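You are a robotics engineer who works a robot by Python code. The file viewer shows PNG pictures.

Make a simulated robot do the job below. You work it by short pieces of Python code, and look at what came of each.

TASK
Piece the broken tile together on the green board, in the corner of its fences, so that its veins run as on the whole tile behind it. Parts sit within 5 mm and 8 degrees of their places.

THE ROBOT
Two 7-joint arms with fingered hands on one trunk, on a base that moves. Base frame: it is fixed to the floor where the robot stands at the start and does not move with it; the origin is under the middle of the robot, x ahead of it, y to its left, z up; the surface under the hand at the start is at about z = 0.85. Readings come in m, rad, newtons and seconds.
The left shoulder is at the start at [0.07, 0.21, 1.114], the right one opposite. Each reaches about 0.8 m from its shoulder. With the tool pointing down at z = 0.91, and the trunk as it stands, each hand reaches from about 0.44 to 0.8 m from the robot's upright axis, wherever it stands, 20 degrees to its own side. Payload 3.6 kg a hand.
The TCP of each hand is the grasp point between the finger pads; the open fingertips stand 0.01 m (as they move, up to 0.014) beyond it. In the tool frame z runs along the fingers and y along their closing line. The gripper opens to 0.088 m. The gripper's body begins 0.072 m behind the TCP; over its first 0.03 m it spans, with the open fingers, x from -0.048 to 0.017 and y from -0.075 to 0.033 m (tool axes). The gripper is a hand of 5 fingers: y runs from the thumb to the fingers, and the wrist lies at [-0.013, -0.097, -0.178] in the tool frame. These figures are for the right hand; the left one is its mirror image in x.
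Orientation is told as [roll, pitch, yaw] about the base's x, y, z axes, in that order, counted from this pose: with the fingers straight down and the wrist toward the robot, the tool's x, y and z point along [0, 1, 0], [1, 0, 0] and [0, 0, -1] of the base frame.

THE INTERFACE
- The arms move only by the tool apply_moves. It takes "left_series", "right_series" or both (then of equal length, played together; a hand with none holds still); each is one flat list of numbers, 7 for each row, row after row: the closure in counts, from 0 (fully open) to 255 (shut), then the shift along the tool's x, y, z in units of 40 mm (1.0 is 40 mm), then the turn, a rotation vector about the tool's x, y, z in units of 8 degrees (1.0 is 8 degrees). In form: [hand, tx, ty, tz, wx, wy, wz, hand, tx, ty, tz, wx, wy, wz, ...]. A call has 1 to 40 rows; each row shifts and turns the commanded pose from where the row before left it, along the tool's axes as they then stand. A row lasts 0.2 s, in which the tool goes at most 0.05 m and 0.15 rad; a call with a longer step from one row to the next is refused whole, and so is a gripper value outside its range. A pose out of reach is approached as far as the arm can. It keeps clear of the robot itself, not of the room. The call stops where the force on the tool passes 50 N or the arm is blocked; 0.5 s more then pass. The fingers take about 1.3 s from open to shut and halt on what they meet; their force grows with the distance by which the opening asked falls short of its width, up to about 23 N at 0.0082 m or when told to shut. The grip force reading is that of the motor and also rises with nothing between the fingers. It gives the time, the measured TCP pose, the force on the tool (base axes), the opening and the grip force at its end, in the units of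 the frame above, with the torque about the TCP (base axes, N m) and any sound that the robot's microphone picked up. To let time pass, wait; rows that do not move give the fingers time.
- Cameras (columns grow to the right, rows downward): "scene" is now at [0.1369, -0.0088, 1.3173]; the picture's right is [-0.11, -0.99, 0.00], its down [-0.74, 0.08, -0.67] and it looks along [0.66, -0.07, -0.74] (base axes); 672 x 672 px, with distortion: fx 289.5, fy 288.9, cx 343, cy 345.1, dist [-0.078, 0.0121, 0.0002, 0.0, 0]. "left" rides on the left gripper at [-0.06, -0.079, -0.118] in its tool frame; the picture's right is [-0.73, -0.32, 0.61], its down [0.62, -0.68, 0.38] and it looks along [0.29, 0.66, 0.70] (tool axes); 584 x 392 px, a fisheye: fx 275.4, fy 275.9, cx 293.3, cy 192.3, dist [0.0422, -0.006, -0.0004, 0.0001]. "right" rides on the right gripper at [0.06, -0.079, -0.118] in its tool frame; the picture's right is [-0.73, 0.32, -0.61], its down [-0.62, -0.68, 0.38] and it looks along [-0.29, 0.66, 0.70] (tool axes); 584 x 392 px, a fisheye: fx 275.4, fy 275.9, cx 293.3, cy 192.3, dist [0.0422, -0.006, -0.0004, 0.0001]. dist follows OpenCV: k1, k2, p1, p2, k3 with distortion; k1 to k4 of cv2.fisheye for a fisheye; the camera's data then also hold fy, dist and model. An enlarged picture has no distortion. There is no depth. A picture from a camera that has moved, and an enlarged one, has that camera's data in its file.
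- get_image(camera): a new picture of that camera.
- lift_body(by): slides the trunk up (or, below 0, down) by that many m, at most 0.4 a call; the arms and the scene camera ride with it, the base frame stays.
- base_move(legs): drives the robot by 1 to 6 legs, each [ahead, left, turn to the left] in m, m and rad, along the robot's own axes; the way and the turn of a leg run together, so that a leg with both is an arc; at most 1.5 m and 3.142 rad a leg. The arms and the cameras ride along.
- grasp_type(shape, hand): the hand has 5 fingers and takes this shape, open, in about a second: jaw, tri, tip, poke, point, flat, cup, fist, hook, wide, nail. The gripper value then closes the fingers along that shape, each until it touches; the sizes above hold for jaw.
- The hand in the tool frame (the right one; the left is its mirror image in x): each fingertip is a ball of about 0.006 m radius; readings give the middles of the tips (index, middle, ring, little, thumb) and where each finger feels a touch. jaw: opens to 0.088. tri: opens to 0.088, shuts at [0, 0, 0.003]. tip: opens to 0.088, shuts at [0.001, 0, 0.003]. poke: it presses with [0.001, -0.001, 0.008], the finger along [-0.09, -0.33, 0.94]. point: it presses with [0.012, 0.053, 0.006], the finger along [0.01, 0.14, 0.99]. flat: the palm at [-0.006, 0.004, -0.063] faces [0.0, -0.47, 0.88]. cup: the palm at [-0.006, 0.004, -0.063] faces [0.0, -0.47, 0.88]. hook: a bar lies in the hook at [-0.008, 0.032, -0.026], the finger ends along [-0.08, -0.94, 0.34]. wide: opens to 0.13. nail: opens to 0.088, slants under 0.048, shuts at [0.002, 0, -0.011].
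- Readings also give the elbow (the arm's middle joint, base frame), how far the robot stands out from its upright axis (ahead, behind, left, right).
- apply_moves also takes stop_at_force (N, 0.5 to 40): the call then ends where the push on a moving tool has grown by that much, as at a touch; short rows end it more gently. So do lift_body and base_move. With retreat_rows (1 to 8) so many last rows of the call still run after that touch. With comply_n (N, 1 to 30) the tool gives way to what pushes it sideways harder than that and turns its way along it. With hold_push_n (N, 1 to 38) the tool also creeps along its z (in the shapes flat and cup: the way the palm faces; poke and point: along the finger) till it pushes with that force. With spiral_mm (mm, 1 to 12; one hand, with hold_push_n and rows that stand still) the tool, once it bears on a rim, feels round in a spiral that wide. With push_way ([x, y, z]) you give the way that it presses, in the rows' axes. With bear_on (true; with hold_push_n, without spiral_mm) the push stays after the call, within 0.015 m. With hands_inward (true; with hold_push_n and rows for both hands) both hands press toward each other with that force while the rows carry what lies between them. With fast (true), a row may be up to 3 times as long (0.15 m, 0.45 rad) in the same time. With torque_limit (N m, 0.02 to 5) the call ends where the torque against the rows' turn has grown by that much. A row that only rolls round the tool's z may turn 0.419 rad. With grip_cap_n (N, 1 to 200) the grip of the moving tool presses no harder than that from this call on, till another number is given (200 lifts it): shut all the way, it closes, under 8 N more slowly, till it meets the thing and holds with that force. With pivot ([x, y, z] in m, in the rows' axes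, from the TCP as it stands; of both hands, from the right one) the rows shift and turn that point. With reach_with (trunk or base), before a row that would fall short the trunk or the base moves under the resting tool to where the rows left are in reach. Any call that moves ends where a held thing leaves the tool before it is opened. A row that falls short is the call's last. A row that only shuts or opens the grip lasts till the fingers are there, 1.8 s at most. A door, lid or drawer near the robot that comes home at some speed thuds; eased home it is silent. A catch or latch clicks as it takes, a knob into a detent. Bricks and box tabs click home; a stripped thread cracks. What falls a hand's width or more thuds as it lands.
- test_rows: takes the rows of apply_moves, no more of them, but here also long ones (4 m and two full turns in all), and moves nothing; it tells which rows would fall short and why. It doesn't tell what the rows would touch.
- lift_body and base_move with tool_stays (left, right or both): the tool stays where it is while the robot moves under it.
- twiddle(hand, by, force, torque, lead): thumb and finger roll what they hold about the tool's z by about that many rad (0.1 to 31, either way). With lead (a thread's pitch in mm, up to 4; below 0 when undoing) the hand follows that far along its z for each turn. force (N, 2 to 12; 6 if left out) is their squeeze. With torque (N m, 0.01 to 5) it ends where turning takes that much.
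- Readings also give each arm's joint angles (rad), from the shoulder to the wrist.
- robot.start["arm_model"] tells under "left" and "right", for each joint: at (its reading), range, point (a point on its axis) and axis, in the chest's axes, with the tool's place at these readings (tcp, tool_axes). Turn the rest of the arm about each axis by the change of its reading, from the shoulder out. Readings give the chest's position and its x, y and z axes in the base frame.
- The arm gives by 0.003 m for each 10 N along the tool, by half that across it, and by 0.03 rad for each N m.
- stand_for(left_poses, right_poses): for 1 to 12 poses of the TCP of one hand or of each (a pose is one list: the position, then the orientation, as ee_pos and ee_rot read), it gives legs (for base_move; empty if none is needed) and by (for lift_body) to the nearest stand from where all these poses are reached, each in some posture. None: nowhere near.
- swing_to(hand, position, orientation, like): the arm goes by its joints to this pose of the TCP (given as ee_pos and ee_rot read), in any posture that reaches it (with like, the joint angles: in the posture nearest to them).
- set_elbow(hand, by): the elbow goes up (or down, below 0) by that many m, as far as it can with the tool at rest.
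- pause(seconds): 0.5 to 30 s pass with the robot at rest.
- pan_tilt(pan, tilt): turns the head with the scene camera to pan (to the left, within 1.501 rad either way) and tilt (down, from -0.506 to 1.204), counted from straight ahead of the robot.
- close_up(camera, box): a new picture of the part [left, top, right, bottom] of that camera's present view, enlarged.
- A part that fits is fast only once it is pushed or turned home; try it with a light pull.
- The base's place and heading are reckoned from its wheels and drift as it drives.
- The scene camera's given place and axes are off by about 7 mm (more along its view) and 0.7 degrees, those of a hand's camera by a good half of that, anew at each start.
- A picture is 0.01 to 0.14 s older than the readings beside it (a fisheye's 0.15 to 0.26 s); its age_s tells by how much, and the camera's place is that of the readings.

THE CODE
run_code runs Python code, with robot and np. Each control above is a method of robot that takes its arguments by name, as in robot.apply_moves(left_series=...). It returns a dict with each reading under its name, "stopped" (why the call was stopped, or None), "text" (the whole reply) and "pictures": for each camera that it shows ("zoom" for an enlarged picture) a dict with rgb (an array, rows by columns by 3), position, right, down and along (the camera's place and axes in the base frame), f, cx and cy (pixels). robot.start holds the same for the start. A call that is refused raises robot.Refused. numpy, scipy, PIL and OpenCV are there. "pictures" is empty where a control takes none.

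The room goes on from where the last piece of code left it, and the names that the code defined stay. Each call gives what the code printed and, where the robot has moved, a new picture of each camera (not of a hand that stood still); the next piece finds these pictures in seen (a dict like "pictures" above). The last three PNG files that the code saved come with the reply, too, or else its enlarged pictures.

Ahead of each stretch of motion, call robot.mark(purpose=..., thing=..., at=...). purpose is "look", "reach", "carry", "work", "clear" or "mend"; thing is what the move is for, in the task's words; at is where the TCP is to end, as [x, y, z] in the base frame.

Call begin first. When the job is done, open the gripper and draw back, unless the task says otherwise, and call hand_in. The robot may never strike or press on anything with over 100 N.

Request:
begin()

```text
The code runs in /workdir/runs/start0.
time_s: 0.0
left_ee_pos: [0.4926, 0.3243, 1.1195]
left_ee_rot: [0.001, -0.001, 0.0]
left_ft_force: [0.3, -0.5, -0.3]
left_ft_torque: [0.0, -0.01, 0.05]
left_finger_gap: 0.0877
left_gripper_force: 0.1
left_shape: jaw
left_fingertips: [[-0.0047, 0.0488, 0.0018], [0.0093, 0.0497, 0.0036], [0.0227, 0.0504, 0.0004], [0.0358, 0.0477, -0.016], [0.0001, -0.0495, 0.0015]]
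left_joint angles: [-0.204, 2.119, 0.471, 1.911, 1.787, -1.042, 0.63]
left_elbow: [0.1277, 0.4646, 1.2778]
right_ee_pos: [0.5367, -0.2057, 1.0504]
right_ee_rot: [0.0, 0.001, 0.002]
right_ft_force: [-0.1, -1.1, 1.3]
right_ft_torque: [0.0, -0.03, 0.03]
right_finger_gap: 0.0876
right_gripper_force: 0.0
right_shape: jaw
right_fingertips: [[0.0048, 0.0491, 0.0027], [-0.0092, 0.0504, 0.0028], [-0.023, 0.0505, 0.0002], [-0.0358, 0.0474, -0.0156], [0.0002, -0.05, 0.0008]]
right_joint angles: [1.826, 0.958, -1.51, 1.943, -1.876, 1.412, -2.14]
right_elbow: [0.2618, -0.443, 1.1671]
trunk travel left (down, up): [-0.65, 0.29]
robot x, y, heading: [-0.0008, 0.0032, -0.001]
stands out: [0.601, 0.267, 0.543, 0.51]
chest position: [0.002, 0.0009, 1.1147]
chest axes: [[1.0, 0.0, -0.0024], [0.0, 1.0, -0.0003], [0.0024, 0.0003, 1.0]]
head pan, tilt: [-0.11, 0.838]
at 0 s; pictures: scene, right, left
```

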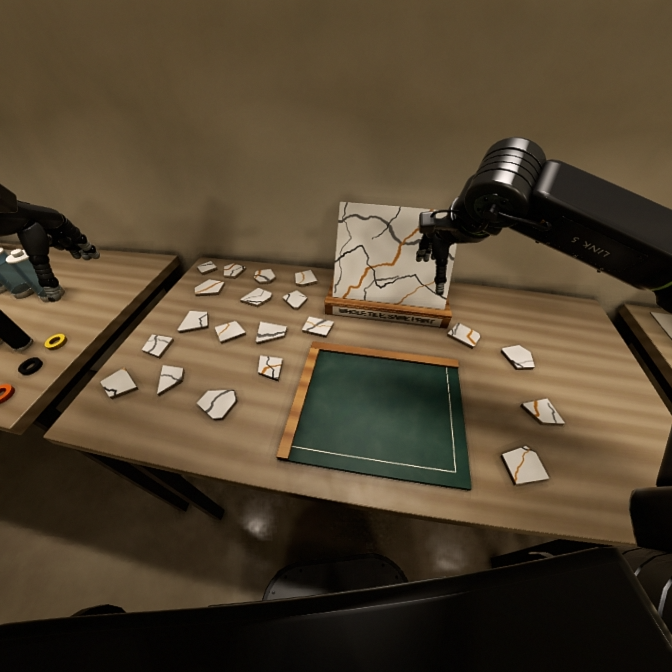

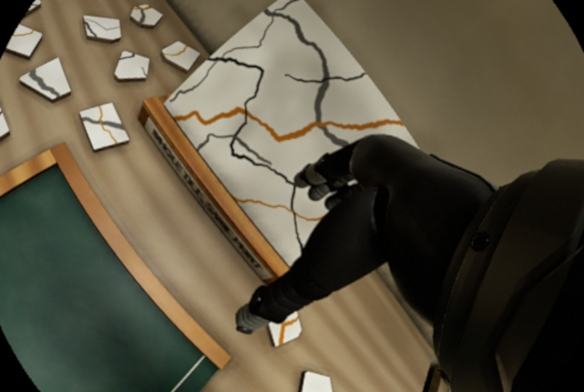

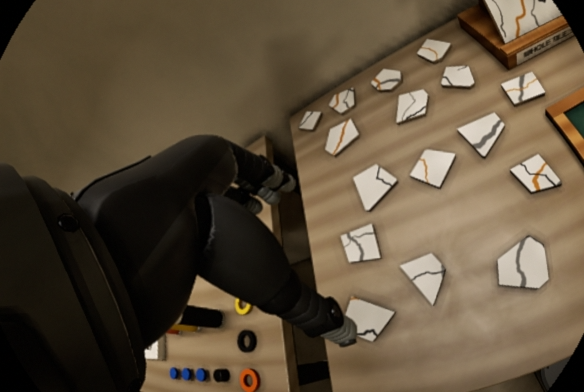

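```python
import os, json
print(os.getcwd())
st=robot.start
print(st.keys())
for k,v in st['pictures'].items():
    print(k,{kk:(vv if kk!='rgb' else vv.shape) for kk,vv in v.items()})
print(st['arm_model'])
z1=robot.close_up(camera='scene',box=[310,190,470,350])
z2=robot.close_up(camera='scene',box=[90,240,350,440])
z3=robot.close_up(camera='scene',box=[420,300,620,500])
print({kk:(vv if kk!='rgb' else vv.shape) for kk,vv in z1['pictures']['zoom'].items()})
print(z1['text'])
```

```text
/workdir/runs/start0
dict_keys(['stopped', 'text', 'time_s', 'left_ee_pos', 'left_ee_rot', 'left_ft_force', 'left_ft_torque', 'left_finger_gap', 'left_gripper_force', 'left_shape', 'left_fingertips', 'left_joint angles', 'left_elbow', 'right_ee_pos', 'right_ee_rot', 'right_ft_force', 'right_ft_torque', 'right_finger_gap', 'right_gripper_force', 'right_shape', 'right_fingertips', 'right_joint angles', 'right_elbow', 'trunk travel left (down, up)', 'robot x, y, heading', 'stands out', 'chest position', 'chest axes', 'head pan, tilt', 'pictures', 'arm_model'])
scene {'position': array([ 0.1369, -0.0088,  1.3173]), 'right': array([-1.089e-01, -9.940e-01,  5.000e-04]), 'down': array([-0.7405,  0.0808, -0.6672]), 'along': array([ 0.6632, -0.0731, -0.7449]), 'f': 289.5, 'cx': 343.0, 'cy': 345.1, 'fy': 288.9, 'dist': array([-0.078 ,  0.0121,  0.0002,  0.    ,  0.    ]), 'model': 'radial', 'age_s': 0.023, 'rgb': (672, 672, 3)}
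right {'position': array([ 0.458 , -0.1458,  1.168 ]), 'right': array([ 0.3236, -0.7261,  0.6067]), 'down': array([-0.6813, -0.6238, -0.3832]), 'along': array([ 0.6566, -0.2894, -0.6965]), 'f': 275.4, 'cx': 293.3, 'cy': 192.3, 'fy': 275.9, 'dist': array([ 0.0422, -0.006 , -0.0004,  0.0001]), 'model': 'fisheye', 'age_s': 0.245, 'rgb': (392, 584, 3)}
left {'position': array([0.4135, 0.2675, 1.2372]), 'right': array([-0.3225, -0.7261, -0.6072]), 'down': array([-0.6842,  0.6221, -0.3806]), 'along': array([ 0.6541,  0.2927, -0.6974]), 'f': 275.4, 'cx': 293.3, 'cy': 192.3, 'fy': 275.9, 'dist': array([ 0.0422, -0.006 , -0.0004,  0.0001]), 'model': 'fisheye', 'age_s': 0.194, 'rgb': (392, 584, 3)}
{'left': {'at': [-0.20351, 2.11866, 0.47211, 1.91148, 1.78669, -1.04214, 0.63041], 'range': [[-1.15192, 2.96706], [-0.40143, 2.56563], [-2.56563, 2.56563], [0.03491, 2.51327], [-2.86234, 2.86234], [-1.41372, 1.41372], [-3.00197, 3.00197]], 'point': [[0.0673, 0.142, 0.0003], [0.0673, 0.21, 0.0004], [0.0769, 0.2885, 0.0474], [0.1269, 0.4649, 0.1629], [0.2192, 0.4386, 0.1807], [0.3897, 0.3379, 0.1847], [0.423, 0.338, 0.1409]], 'axis': [[0.0, -1.0, -0.0003], [0.9798, 0.0001, -0.1998], [-0.1041, -0.8535, -0.5106], [0.2936, 0.4641, -0.8357], [-0.8608, 0.5085, -0.02], [-0.4689, -0.8078, -0.3571], [-0.605, -0.0008, 0.7962]], 'slides': [False, False, False, False, False, False, False], 'tcp': [0.4873, 0.3255, 0.0073], 'tool_axes': [[-0.0005, 1.0, 0.0006], [1.0, 0.0005, 0.004], [0.004, 0.0006, -1.0]]}, 'right': {'at': [1.82614, 0.95836, -1.50936, 1.94255, -1.87658, 1.41197, -2.13995], 'range': [[-1.15192, 2.96706], [-0.40143, 2.56563], [-2.56563, 2.56563], [0.03491, 2.51327], [-2.86234, 2.86234], [-1.41372, 1.41372], [-3.00197, 3.00197]], 'point': [[0.0673, -0.1427, 0.0003], [0.0673, -0.2106, 0.0002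], [0.1185, -0.2859, 0.0137], [0.2604, -0.4449, 0.0529], [0.332, -0.3836, 0.078], [0.4349, -0.2189, 0.1169], [0.4682, -0.2188, 0.0731]], 'axis': [[0.0, -1.0, -0.0003], [0.2549, 0.0003, -0.967], [0.5558, -0.8183, 0.1463], [-0.3029, -0.0355, 0.9523], [0.5193, 0.8317, 0.1962], [-0.6708, 0.539, -0.5094], [0.6049, 0.0003, -0.7963]], 'slides': [False, False, False, False, False, False, False], 'tcp': [0.5324, -0.2062, -0.0606], 'tool_axes': [[-0.0001, 1.0, 0.0003], [1.0, 0.0001, 0.0038], [0.0038, 0.0003, -1.0]]}}
{'position': array([ 0.1369, -0.0088,  1.3173]), 'right': array([-1.089e-01, -9.940e-01,  5.000e-04]), 'down': array([-0.7405,  0.0808, -0.6672]), 'along': array([ 0.6632, -0.0731, -0.7449]), 'f': 1168.9, 'cx': 137.8, 'cy': 652.0, 'age_s': 0.023, 'rgb': (672, 672, 3)}
4.04 times; it has an f, cx and cy of its own
at 0 s; pictures: 002_zoom.png, 003_zoom.png, 004_zoom.png
```

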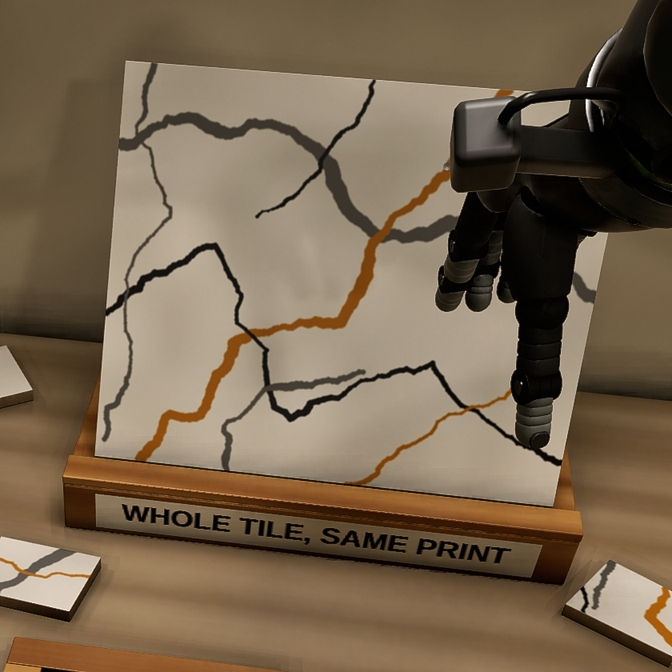

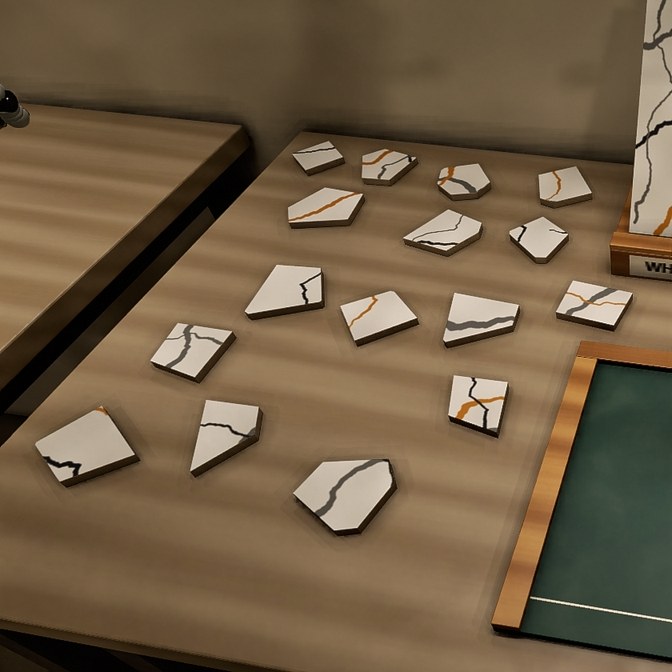

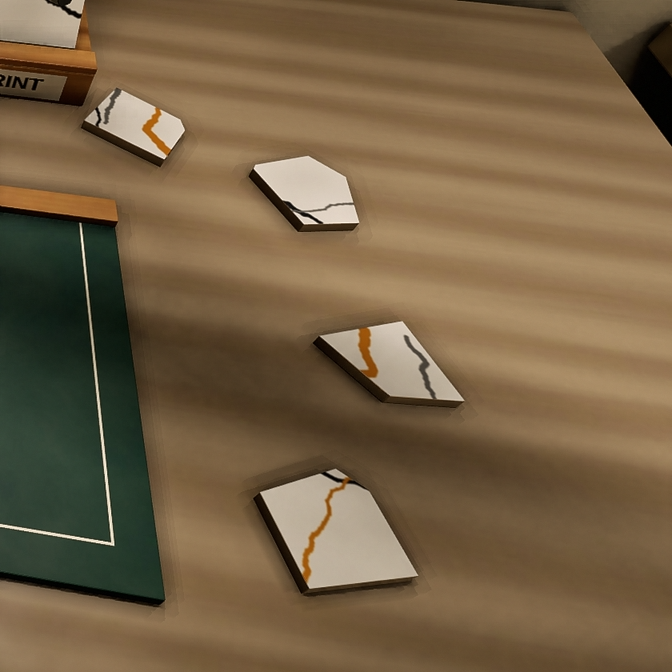

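```python
import cv2, pickle
from PIL import Image
def cu(cam,box):
    return robot.close_up(camera=cam,box=[int(b) for b in box])['pictures']['zoom']
def proj(p,P):
    P=np.asarray(P,float); d=P-p['position']
    x=d@p['right']; y=d@p['down']; z=d@p['along']
    fy=p.get('fy',p['f']); m=p.get('model',None)
    if m=='fisheye':
        r=np.hypot(x,y); th=np.arctan2(r,z); k=p['dist']
        td=th*(1+k[0]*th**2+k[1]*th**4+k[2]*th**6+k[3]*th**8)
        s=td/np.maximum(r,1e-9); a=x*s; b=y*s
    else:
        a=x/z; b=y/z
        if m=='radial':
            k1,k2,p1,p2,k3=p['dist']; r2=a*a+b*b; g=1+k1*r2+k2*r2**2+k3*r2**3
            a,b=a*g+2*p1*a*b+p2*(r2+2*a*a), b*g+p1*(r2+2*b*b)+2*p2*a*b
    return np.stack([p['cx']+p['f']*a,p['cy']+fy*b],-1)
def ray(p,uv):
    uv=np.asarray(uv,float).reshape(-1,2); fy=p.get('fy',p['f']); m=p.get('model',None)
    K=np.array([[p['f'],0,p['cx']],[0,fy,p['cy']],[0,0,1.]])
    if m=='fisheye': n=cv2.fisheye.undistortPoints(uv[:,None],K,np.array(p['dist'],float))[:,0]
    elif m=='radial': n=cv2.undistortPointsIter(uv[:,None],K,np.array(p['dist'],float),None,None,(3,50,1e-9))[:,0]
    else: n=(uv-[p['cx'],p['cy']])/[p['f'],fy]
    d=n[:,:1]*p['right']+n[:,1:]*p['down']+p['along']
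    return d/np.linalg.norm(d,axis=1,keepdims=True)
def onz(p,uv,z):
    d=ray(p,uv); t=(z-p['position'][2])/d[:,2]
    return p['position']+d*t[:,None]
def topview(p,x0,x1,y0,y1,z,res=0.0005):
    # image up = +x, image right = -y
    xs=x1-(np.arange(int(round((x1-x0)/res)))+.5)*res; ys=y1-(np.arange(int(round((y1-y0)/res)))+.5)*res
    X,Y=np.meshgrid(xs,ys,indexing='ij'); P=np.stack([X,Y,np.full_like(X,z)],-1)
    uv=proj(p,P).astype(np.float32)
    h,w=p['rgb'].shape[:2]
    ok=(uv[...,0]>=1)&(uv[...,0]<w-2)&(uv[...,1]>=1)&(uv[...,1]<h-2)&(((P-p['position'])@p['along'])>0)
    im=cv2.remap(p['rgb'],uv[...,0],uv[...,1],cv2.INTER_CUBIC)
    im[~ok]=0
    edge=np.minimum(np.minimum(uv[...,0],w-uv[...,0]),np.minimum(uv[...,1],h-uv[...,1]))*ok
    return im,edge
def mosaic(ps,x0,x1,y0,y1,z,res=0.0005):
    best=None
    for p in ps:
        im,e=topview(p,x0,x1,y0,y1,z,res)
        if best is None: best=im;be=e
        else:
            m=e>be; best[m]=im[m]; be=np.maximum(be,e)
    return best
def save(n,im): Image.fromarray(np.ascontiguousarray(im)).save(n)
Z0=[]
for top in (235,320,405):
    for left in (80,165,250,335,420,505):
        Z0.append(cu('scene',[left,top,left+112,top+112]))
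T0=[cu('scene',[325,195,437,307]),cu('scene',[360,200,472,312]),cu('scene',[320,225,432,337])]
M=mosaic(Z0,0.25,0.9,-0.40,0.55,0.858,0.0007)
save('m.png',M); print(M.shape)
```

```text
(929, 1357, 3)
at 0 s; pictures: m.png
```

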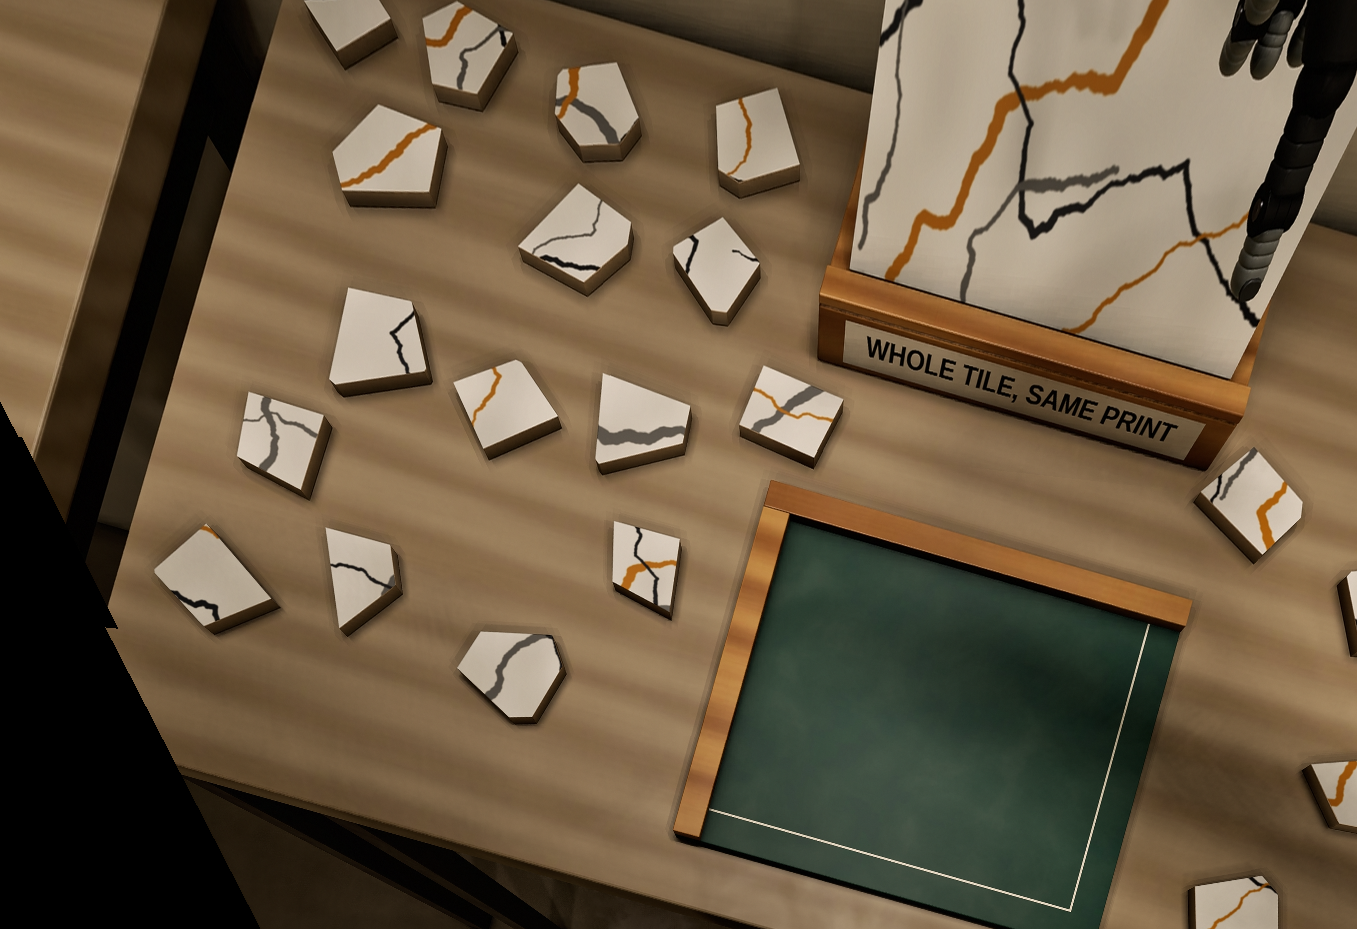

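```python
Z0.append(cu('scene',[170,225,282,337]))
ZL0=[]
for top in (0,75,150,225,290):
    for left in (270,345,420,484):
        try: ZL0.append(cu('left',[left,top,left+100,top+100]))
        except Exception as e: print(left,top,e)
ZR0=[]
for top in (0,75,150,225,290):
    for left in (0,75,150,225,300):
        try: ZR0.append(cu('right',[left,top,left+100,top+100]))
        except Exception as e: print(left,top,e)
print({kk:(vv if kk!='rgb' else vv.shape) for kk,vv in ZL0[0].items()})
B=(0.18,0.98,-0.52,0.55)
save('ms.png',mosaic(Z0,*B,0.858,0.0008))
save('ml.png',mosaic(ZL0,*B,0.858,0.0008))
save('mr.png',mosaic(ZR0,*B,0.858,0.0008))
```

```text
{'position': array([0.4135, 0.2675, 1.2372]), 'right': array([-0.3225, -0.7261, -0.6072]), 'down': array([-0.6842,  0.6221, -0.3806]), 'along': array([ 0.6541,  0.2927, -0.6974]), 'f': 1184.6, 'cx': 152.1, 'cy': 994.5, 'age_s': 0.194, 'rgb': (584, 584, 3)}
at 0 s; pictures: ms.png, ml.png, mr.png
```

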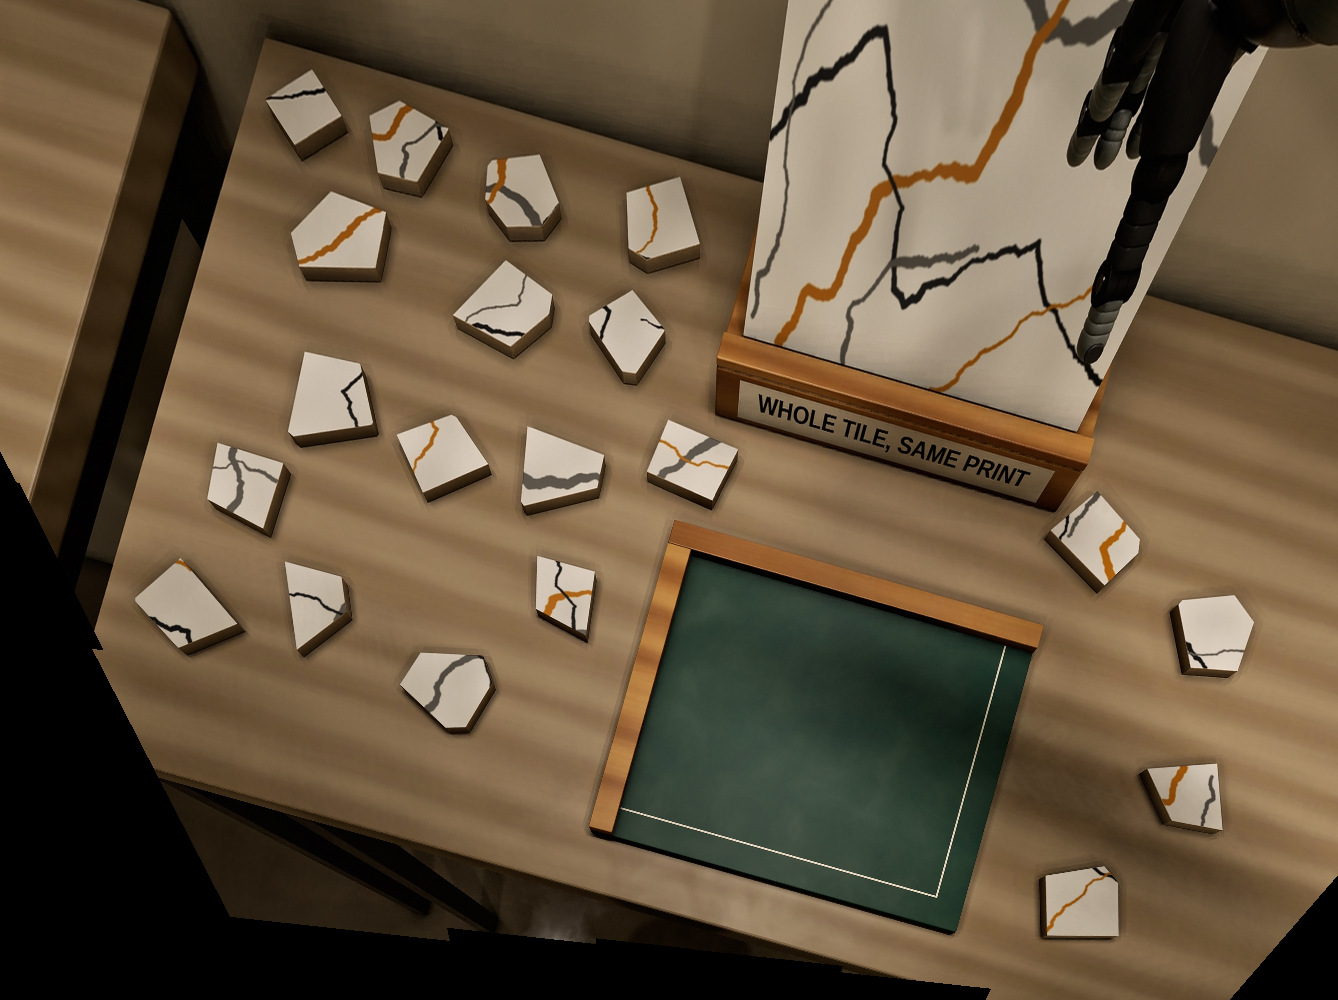

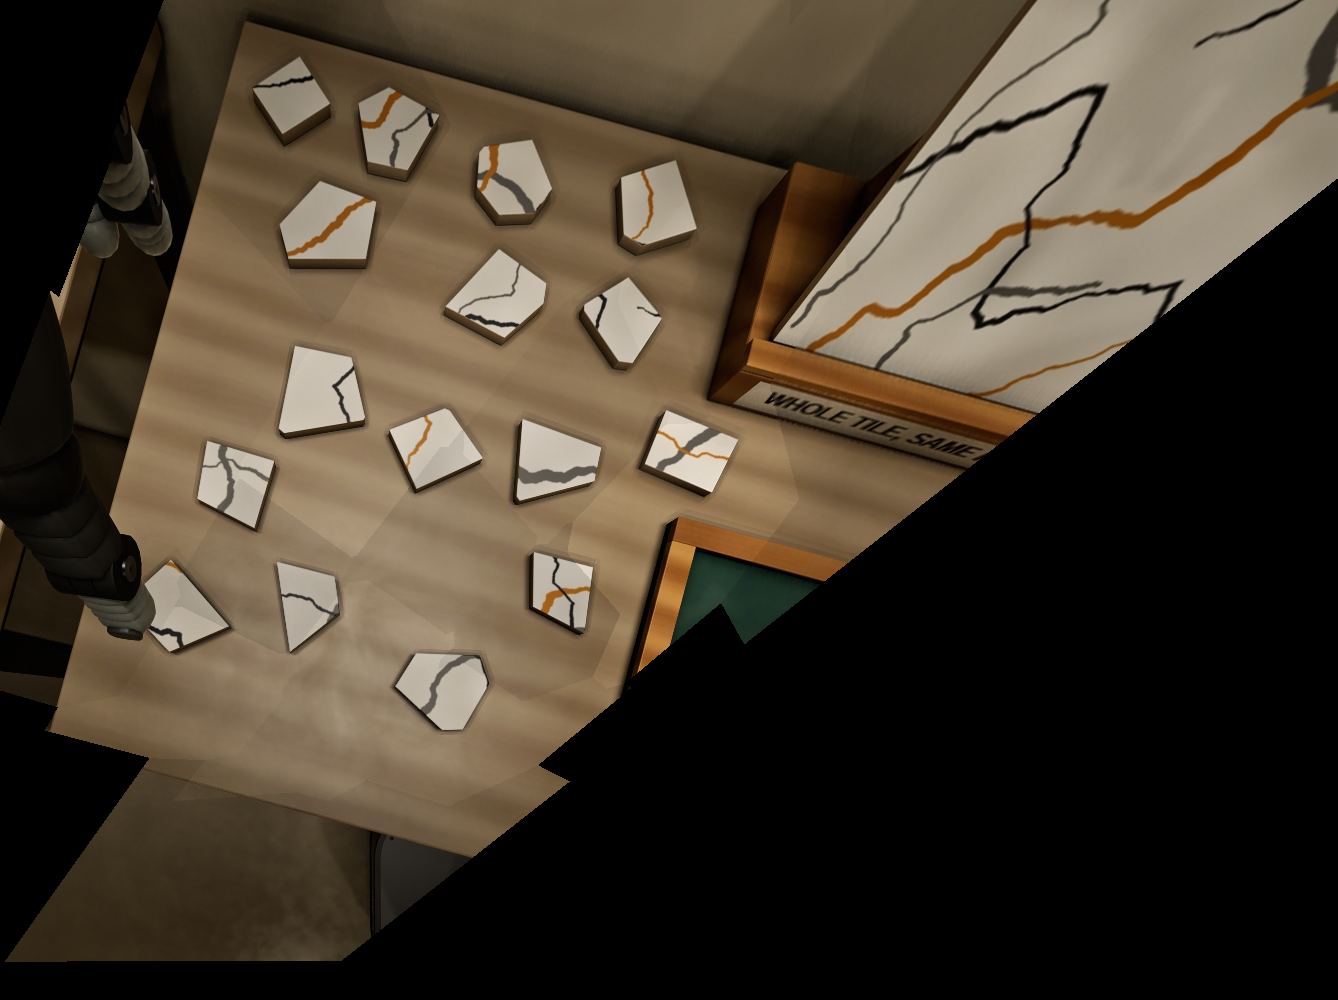

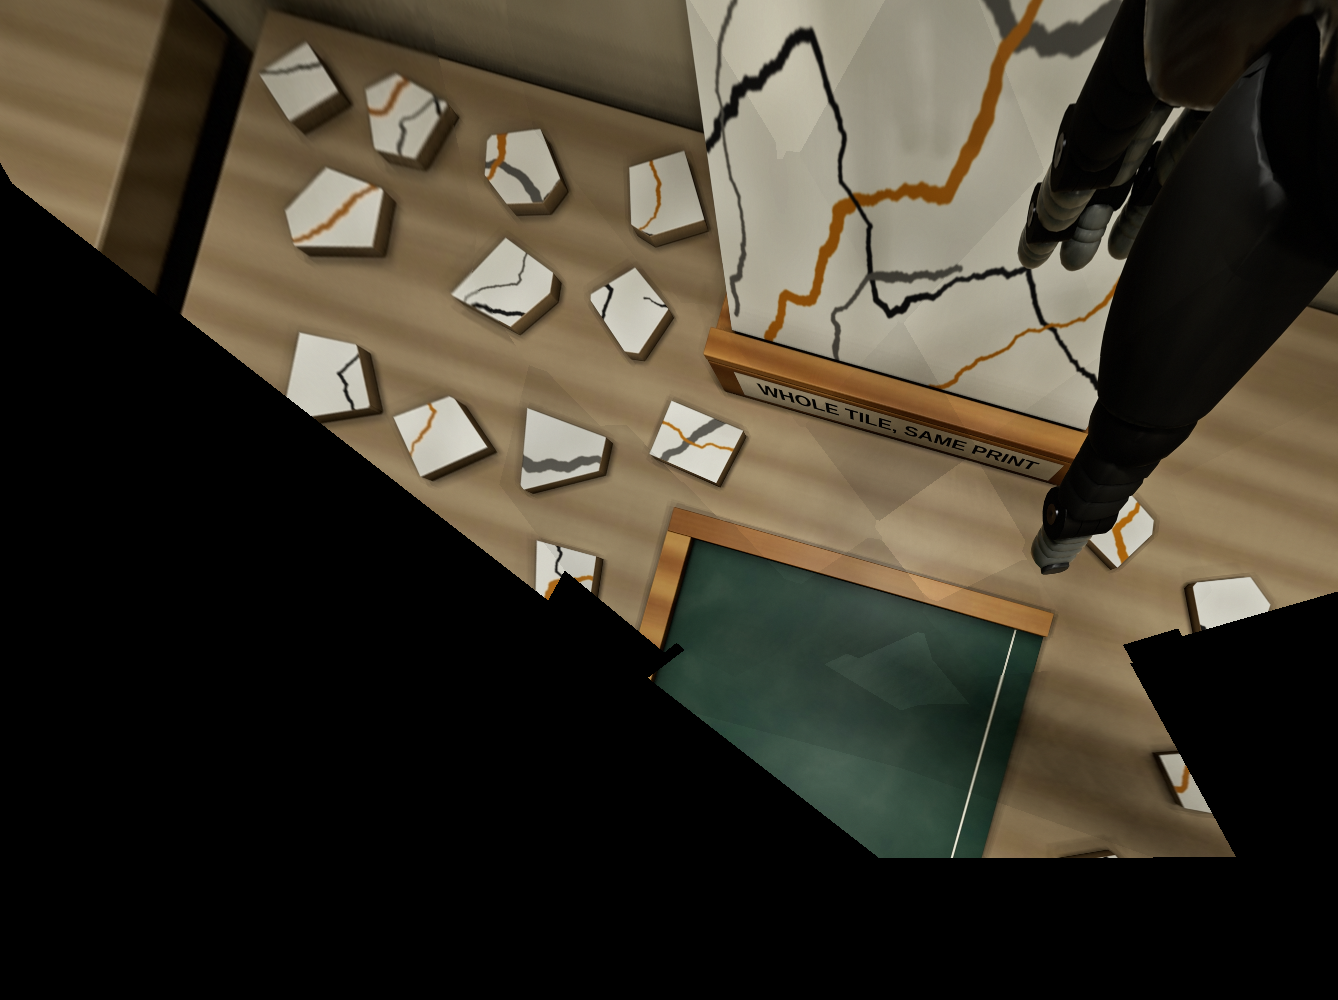

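```python
def px2w(u,v,B=B,res=0.0008): return np.array([B[1]-v*res,B[3]-u*res])
cs={0:(305,108),1:(408,143),2:(522,192),3:(660,218),4:(340,232),5:(505,303),6:(627,333),7:(330,394),8:(442,453),9:(562,466),10:(692,460),11:(245,484),12:(187,604),13:(314,603),14:(565,594),15:(446,690),16:(1094,538),17:(1214,632),18:(1185,795),19:(1082,902)}
C0={k:px2w(*v) for k,v in cs.items()}
def bestpic(ps,P):
    bb=None;be=-1e9
    for p in ps:
        if (np.array(P)-p['position'])@p['along']<=0: continue
        uv=proj(p,P);h,w=p['rgb'].shape[:2]
        e=min(uv[0],w-uv[0],uv[1],h-uv[1])/p['f']
        if e>be: be=e;bb=p
    return bb
def zoom_at(cam,full,P,half):
    uv=proj(full,P); h,w=full['rgb'].shape[:2]
    l=int(np.clip(uv[0]-half,0,w-2*half)); t=int(np.clip(uv[1]-half,0,h-2*half))
    return cu(cam,[l,t,l+2*half,t+2*half])
PS={k:zoom_at('scene',st['pictures']['scene'],[*C0[k],0.858],50) for k in C0}
R=0.0003; H=0.05
tiles=[]
for k in C0:
    c=C0[k]; im,_=topview(PS[k],c[0]-H,c[0]+H,c[1]-H,c[1]+H,0.858,R)
    im=im.copy(); cv2.putText(im,str(k),(5,25),0,0.9,(0,255,255),2); tiles.append(im)
save('p.png',np.vstack([np.hstack(tiles[i*5:i*5+5]) for i in range(4)]))
print(PS[0]['f'])
```

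```text
1790.6
at 0 s; pictures: p.png
```

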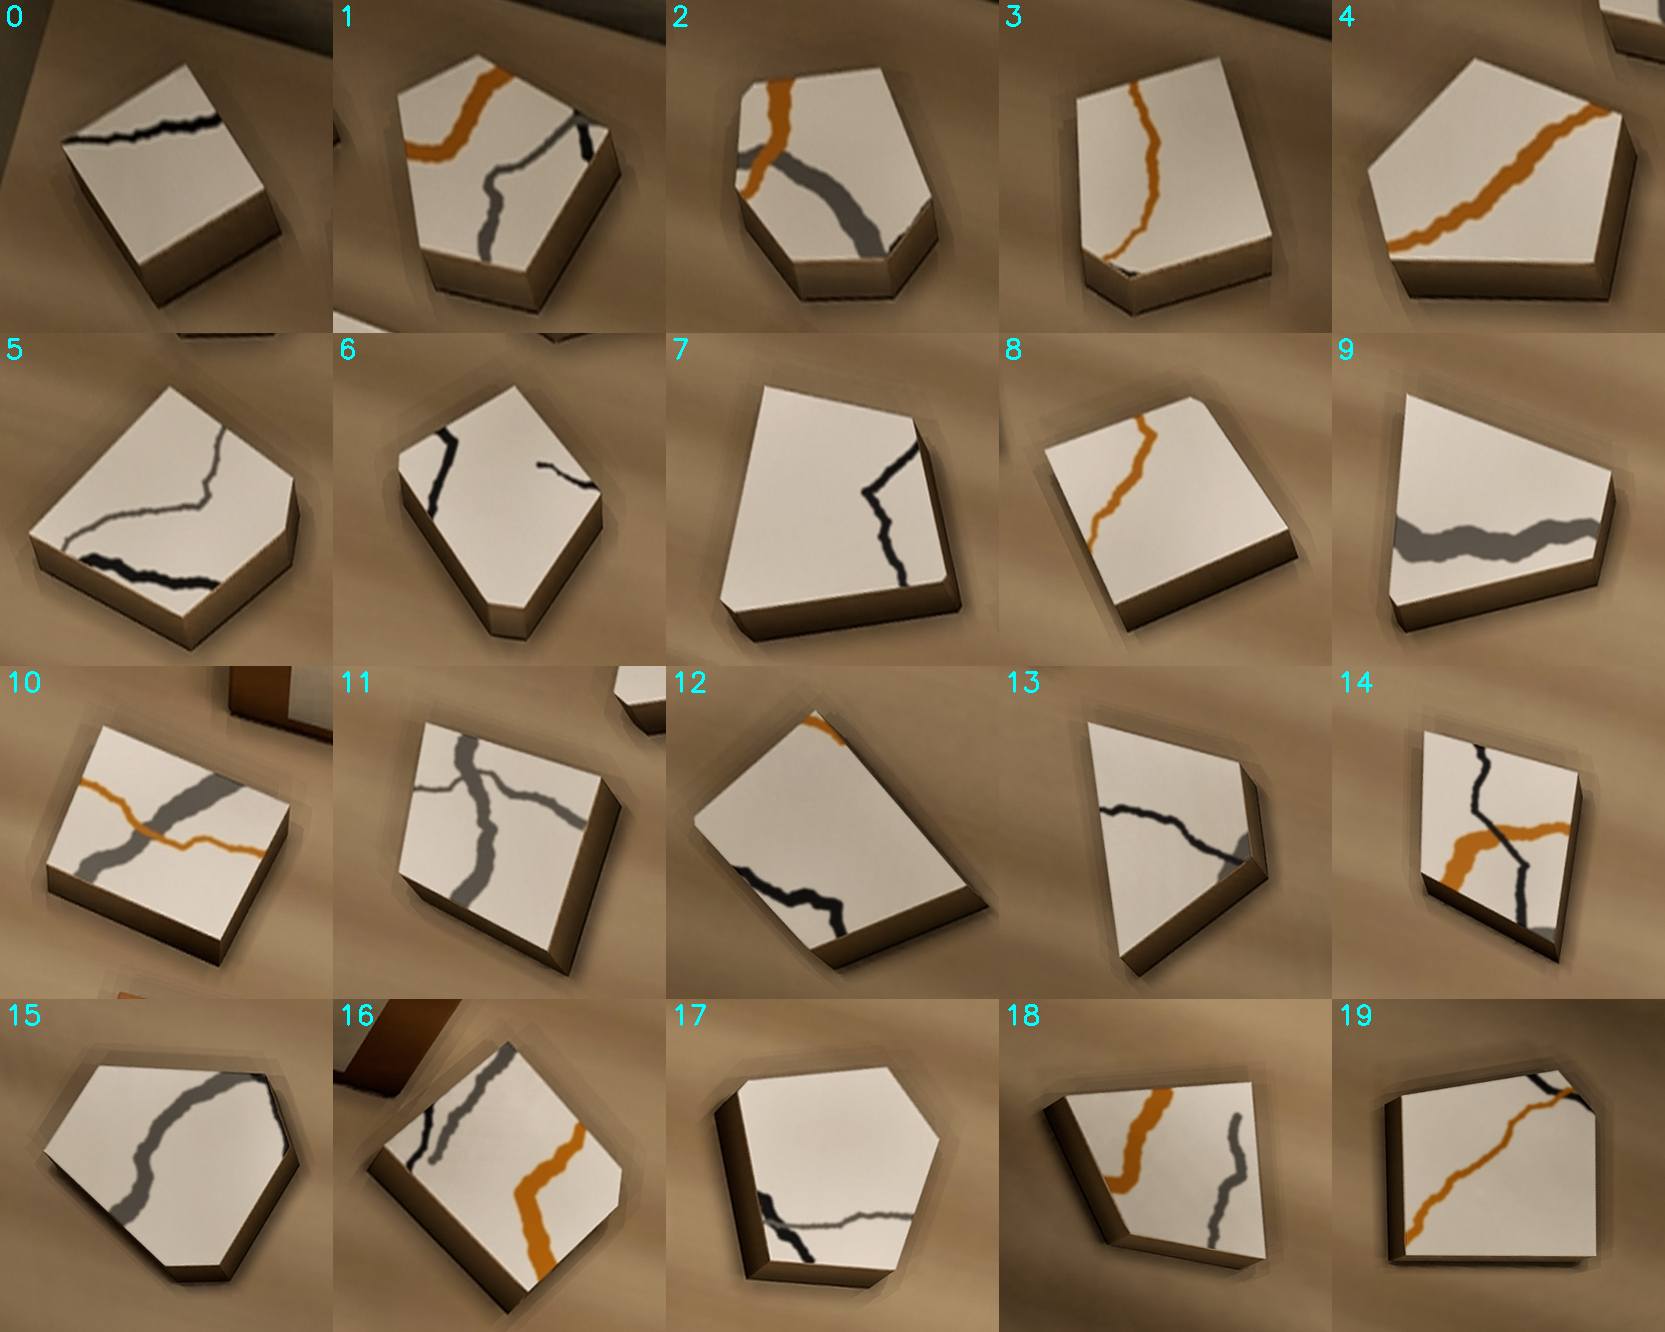

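```python
raw={0:[(186,64),(264,187),(141,264),(62,143)],
1:[(478,54),(609,129),(526,271),(420,247),(398,96)],
2:[(881,68),(932,196),(886,259),(795,261),(736,188),(742,96),(755,81)],
3:[(1220,58),(1272,236),(1133,278),(1083,248),(1077,99)],
4:[(1475,58),(1622,114),(1594,263),(1390,259),(1368,170)],
5:[(170,386),(294,478),(286,531),(184,616),(30,532)],
6:[(515,386),(601,492),(524,606),(489,602),(399,469),(399,455)],
7:[(765,386),(913,418),(946,575),(942,581),(734,612),(721,599)],
8:[(1191,397),(1203,402),(1288,529),(1115,604),(1045,451)],
9:[(1407,394),(1612,471),(1593,558),(1398,605),(1390,595)],
10:[(103,726),(290,804),(219,940),(47,863)],
11:[(426,722),(601,777),(548,951),(399,873)],
12:[(816,711),(968,885),(812,949),(694,822),(695,817)],
13:[(1088,722),(1240,763),(1251,856),(1120,958)],
14:[(1424,730),(1578,772),(1554,945),(1421,872)],
15:[(99,1065),(266,1075),(289,1148),(219,1266),(165,1266),(44,1152)],
16:[(509,1042),(622,1169),(618,1205),(528,1291),(384,1146)],
17:[(748,1081),(888,1067),(939,1139),(895,1270),(770,1261),(738,1092)],
18:[(1066,1096),(1251,1082),(1266,1258),(1130,1234)],
19:[(1402,1095),(1559,1071),(1595,1111),(1596,1256),(1406,1255)]}
poly0={}
for k,v in raw.items():
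    v=np.array(v,float)-[333*(k%5),333*(k//5)]
    poly0[k]=np.stack([C0[k][0]+H-(v[:,1]+.5)*R, C0[k][1]+H-(v[:,0]+.5)*R],1)
def area(p): return 0.5*np.sum(p[:,0]*np.roll(p[:,1],-1)-p[:,1]*np.roll(p[:,0],-1))
def cen(p):
    q=np.roll(p,-1,0); c=p[:,0]*q[:,1]-p[:,1]*q[:,0]
    return ((p+q)*c[:,None]).sum(0)/(3*c.sum())
for k in poly0:
    if area(poly0[k])<0: poly0[k]=poly0[k][::-1]
print({k:round(area(p)*1e6) for k,p in poly0.items()}, sum(area(p) for p in poly0.values()))
zt=cu('scene',[322,190,462,330]); save('t.png',zt['rgb'])
zr=cu('right',[150,0,430,280]); save('t2.png',zr['rgb'])
```

```text
{0: 1907, 1: 2686, 2: 2632, 3: 2794, 4: 3456, 5: 2979, 6: 2257, 7: 3303, 8: 2580, 9: 2781, 10: 2648, 11: 2609, 12: 2968, 13: 2154, 14: 2104, 15: 3053, 16: 2777, 17: 2822, 18: 2250, 19: 2948} 0.05370857999999998
at 0 s; pictures: t.png, t2.png
```

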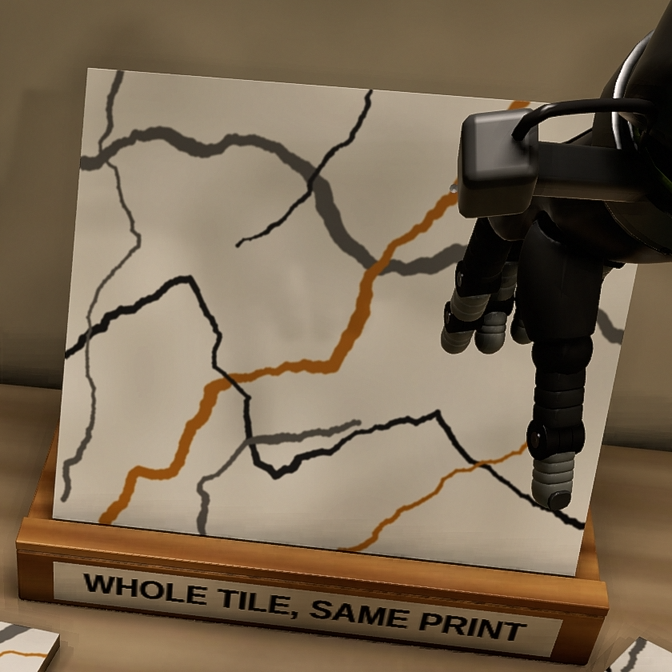

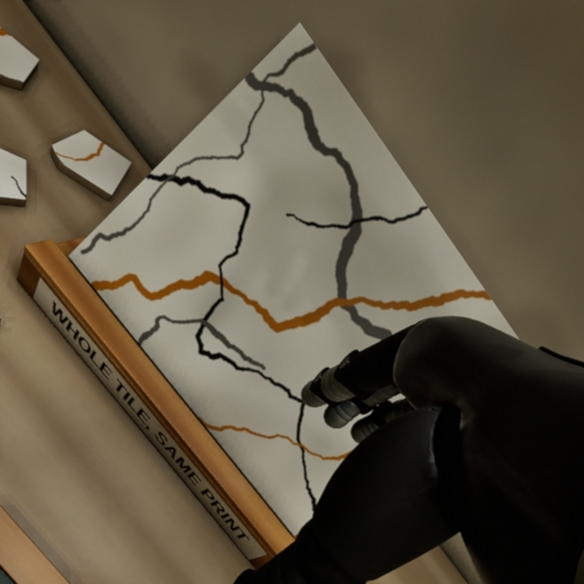

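```python
def isect(a,b,c,d):
    a,b,c,d=[np.array([*x,1.]) for x in (a,b,c,d)]
    p=np.cross(np.cross(a,b),np.cross(c,d)); return p[:2]/p[2]
TR=isect((88,68),(545,103),(575,576),(636,265)); print(TR)
W_,H_=0.260,0.208; RT=0.0005
src=np.float32([(88,68),TR,(575,576),(53,518)]); dst=np.float32([(0,0),(W_/RT,0),(W_/RT,H_/RT),(0,H_/RT)])
Hm=cv2.getPerspectiveTransform(src,dst)
ref=cv2.warpPerspective(zt['rgb'],Hm,(int(W_/RT),int(H_/RT)),flags=cv2.INTER_CUBIC)
save('ref.png',cv2.resize(ref,None,fx=2,fy=2,interpolation=cv2.INTER_CUBIC))
# check aspect from rays
r=ray(zt,src)
from scipy.optimize import least_squares
def f(t):
    t=np.r_[0.7,t]; P=r*t[:,None]
    return np.r_[(P[0]+P[2]-P[1]-P[3])]
s=least_squares(f,[.7,.7,.7]); P=r*np.r_[0.7,s.x][:,None]
a=P[1]-P[0]; b=P[3]-P[0]; print(np.linalg.norm(a),np.linalg.norm(b),np.linalg.norm(b)/np.linalg.norm(a),a@b/np.linalg.norm(a)/np.linalg.norm(b),a,b)
```

```text
[665.95791685 112.26373543]
0.2632563236968585 0.21082592550354712 0.8008389790716468 0.0028359370843416484 [-0.07031233 -0.25368136 -0.00241546] [-0.105079    0.03022041 -0.18025732]
at 0 s; pictures: ref.png
```

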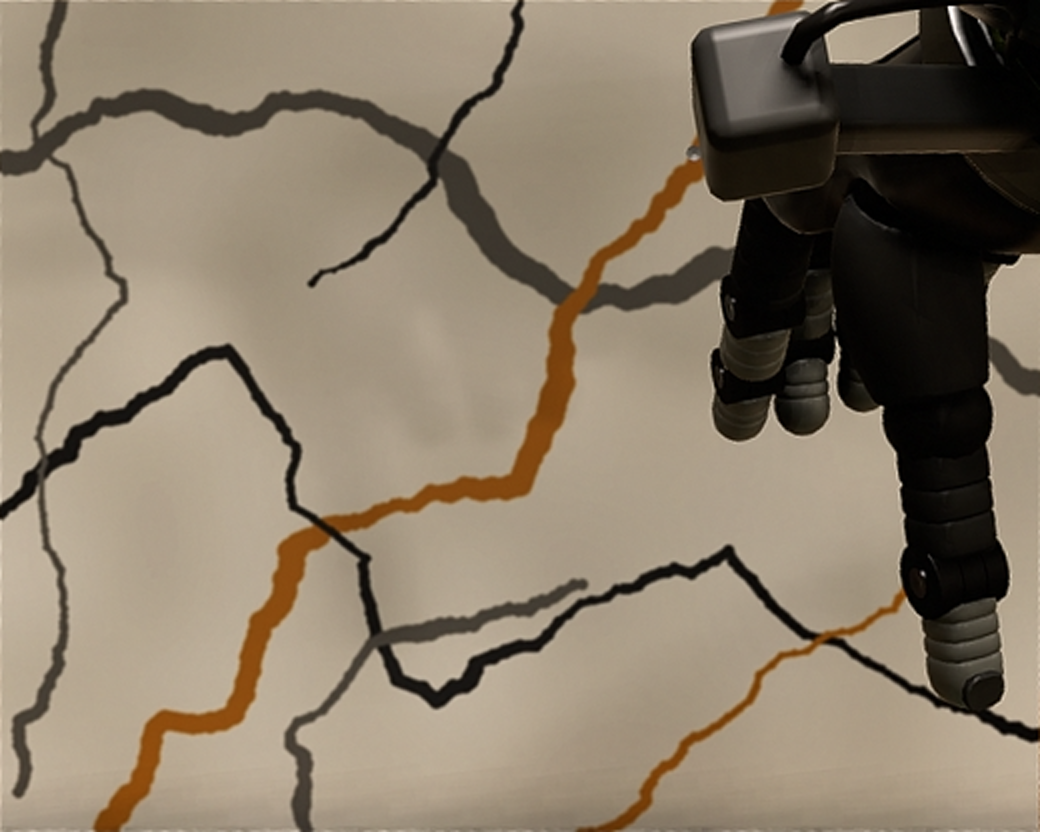

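```python
def feat(im,mask=None,sig=25):
    f=im.astype(np.float32)
    g=f[...,1]
    if mask is None:
        bg=cv2.GaussianBlur(cv2.morphologyEx(f,cv2.MORPH_CLOSE,np.ones((31,31))),(0,0),10)
    else:
        bg=np.percentile(f[mask>0],70,axis=0)[None,None]
    n=np.clip(f/np.maximum(bg,1),0,1)
    dark=np.clip((1-n[...,0]-0.1)/0.9,0,1); org=np.clip(n[...,0]-n[...,2]-0.1,0,1)
    return np.stack([dark,org*1.2],-1).astype(np.float32)
Fr=feat(ref)
valid=np.ones(ref.shape[:2],np.float32)
cv2.fillPoly(valid,[np.int32(np.array([(685,0),(1040,0),(1040,725),(930,715),(890,590),(870,430),(705,450)])/2)],0)
PAD=30
Frp=cv2.GaussianBlur(cv2.copyMakeBorder(Fr*valid[...,None],PAD,PAD,PAD,PAD,cv2.BORDER_CONSTANT,value=0),(0,0),1.2)
vp=cv2.copyMakeBorder(valid,PAD,PAD,PAD,PAD,cv2.BORDER_CONSTANT,value=0)
out=cv2.copyMakeBorder(np.zeros_like(valid),PAD,PAD,PAD,PAD,cv2.BORDER_CONSTANT,value=1)
# piece-local frame: origin at centroid, axes = base axes at start. tile frame: X up(away), Y left, origin at the fence corner(top-left)
cen0={k:cen(poly0[k]) for k in poly0}
def Rz2(a): return np.array([[np.cos(a),-np.sin(a)],[np.sin(a),np.cos(a)]])
def patch(k,ang,n=180,res=RT,shrink=2):
    # piece rotated by ang
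    g=(n/2-(np.arange(n)+.5))*res
    X,Y=np.meshgrid(g,g,indexing='ij'); L=np.stack([X,Y],-1)@Rz2(ang)
    P=np.concatenate([L+cen0[k],np.full((n,n,1),0.858)],-1)
    uv=proj(PS[k],P).astype(np.float32)
    im=cv2.remap(PS[k]['rgb'],uv[...,0],uv[...,1],cv2.INTER_LINEAR)
    q=(poly0[k]-cen0[k])@Rz2(ang).T
    pp=np.stack([n/2-q[:,1]/res-.5,n/2-q[:,0]/res-.5],1)
    m=np.zeros((n,n),np.uint8); cv2.fillPoly(m,[np.int32(pp*16)],1,shift=4)
    if shrink: m=cv2.erode(m,np.ones((2*shrink+1,)*2,np.uint8))
    return im,m
n=180
def bigpad(a): return cv2.copyMakeBorder(a,40,40,40,40,cv2.BORDER_CONSTANT,value=0)
A=[bigpad(Frp[...,0]*vp),bigpad(Frp[...,1]*vp)]; V=bigpad(vp); O=cv2.copyMakeBorder(out,40,40,40,40,cv2.BORDER_CONSTANT,value=1)
A2=A[0]**2+A[1]**2
cc=lambda a,b: cv2.matchTemplate(a,b.astype(np.float32),cv2.TM_CCORR)
match={}
for k in poly0:
    res_=[]
    for d in range(0,360,2):
        im,m=patch(k,np.radians(d)); F=cv2.GaussianBlur(feat(im,m)*m[...,None],(0,0),1.2)*m[...,None]
        num=cc(A[0],F[...,0])+cc(A[1],F[...,1]); e1=cc(A2,m); e2=(F**2).sum()
        e2v=cc(V,(F**2).sum(-1))
        sc=2*num/(e1+0.5*e2+0.5*e2v+1e-3)-cc(O,m)/m.sum()*3
        i,j=np.unravel_index(sc.argmax(),sc.shape)
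        res_.append((sc[i,j],d,-(i+n/2-PAD-40)*RT,-(j+n/2-PAD-40)*RT))
    res_.sort(reverse=True); match[k]=res_[0]
    alt=[r for r in res_ if abs((r[1]-res_[0][1]+180)%360-180)>15][0]
    print(k,np.round(res_[0],3),np.round(alt,3))
```

```text
0 [ 8.77e-01  1.14e+02 -9.50e-02 -7.40e-02] [ 0.875  8.    -0.155 -0.166]
1 [ 0.987 12.    -0.178 -0.072] [ 0.658 28.    -0.102 -0.152]
2 [ 9.91e-01  1.78e+02 -7.20e-02 -1.26e-01] [ 7.04e-01  1.52e+02 -1.22e-01 -6.60e-02]
3 [  0.692 128.     -0.181  -0.172] [ 6.69e-01  3.40e+02 -1.06e-01 -1.41e-01]
4 [ 0.724 32.    -0.098 -0.135] [ 0.719 16.    -0.038 -0.171]
5 [ 9.87e-01  4.40e+01 -8.00e-02 -2.60e-02] [ 7.55e-01  2.30e+02 -1.30e-01 -3.00e-02]
6 [ 0.984 54.    -0.086 -0.078] [  0.837 122.     -0.124  -0.165]
7 [ 9.89e-01  2.68e+02 -1.27e-01 -1.78e-01] [ 7.21e-01  2.88e+02 -7.80e-02 -4.40e-02]
8 [ 7.81e-01  1.66e+02 -1.83e-01 -1.60e-01] [ 7.66e-01  1.34e+02 -1.14e-01 -1.03e-01]
9 [ 7.90e-01  1.28e+02 -5.40e-02 -1.06e-01] [ 7.65e-01  2.10e+02 -1.13e-01 -3.60e-02]
10 [ 6.6e-01  3.3e+02 -3.1e-02 -6.8e-02] [ 6.40e-01  1.62e+02 -1.44e-01 -1.53e-01]
11 [ 9.72e-01  1.08e+02 -2.40e-02 -2.40e-02] [ 7.78e-01  2.68e+02 -3.40e-02 -5.60e-02]
12 [ 9.75e-01  2.30e+02 -1.86e-01 -1.27e-01] [ 0.811 26.    -0.122 -0.172]
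13 [ 9.89e-01  2.62e+02 -1.80e-02 -1.22e-01] [ 0.846  6.    -0.029 -0.088]
14 [ 0.977 12.    -0.13  -0.081] [ 6.74e-01  1.80e+02 -1.24e-01 -1.22e-01]
15 [ 9.80e-01  3.04e+02 -3.40e-02 -7.40e-02] [ 7.47e-01  3.20e+02 -3.60e-02 -2.60e-02]
16 [ 9.71e-01  1.42e+02 -1.30e-01 -1.28e-01] [ 7.01e-01  1.58e+02 -1.24e-01 -1.36e-01]
17 [ 9.79e-01  2.74e+02 -1.34e-01 -3.00e-02] [ 0.832 64.    -0.119 -0.164]
18 [ 9.78e-01  1.76e+02 -1.86e-01 -2.30e-02] [ 7.89e-01  3.04e+02 -1.38e-01 -1.16e-01]
19 [ 0.971  0.    -0.182 -0.186] [ 6.27e-01  1.76e+02 -1.38e-01 -2.26e-01]
at 0 s; pictures: none, as the robot has not moved
```

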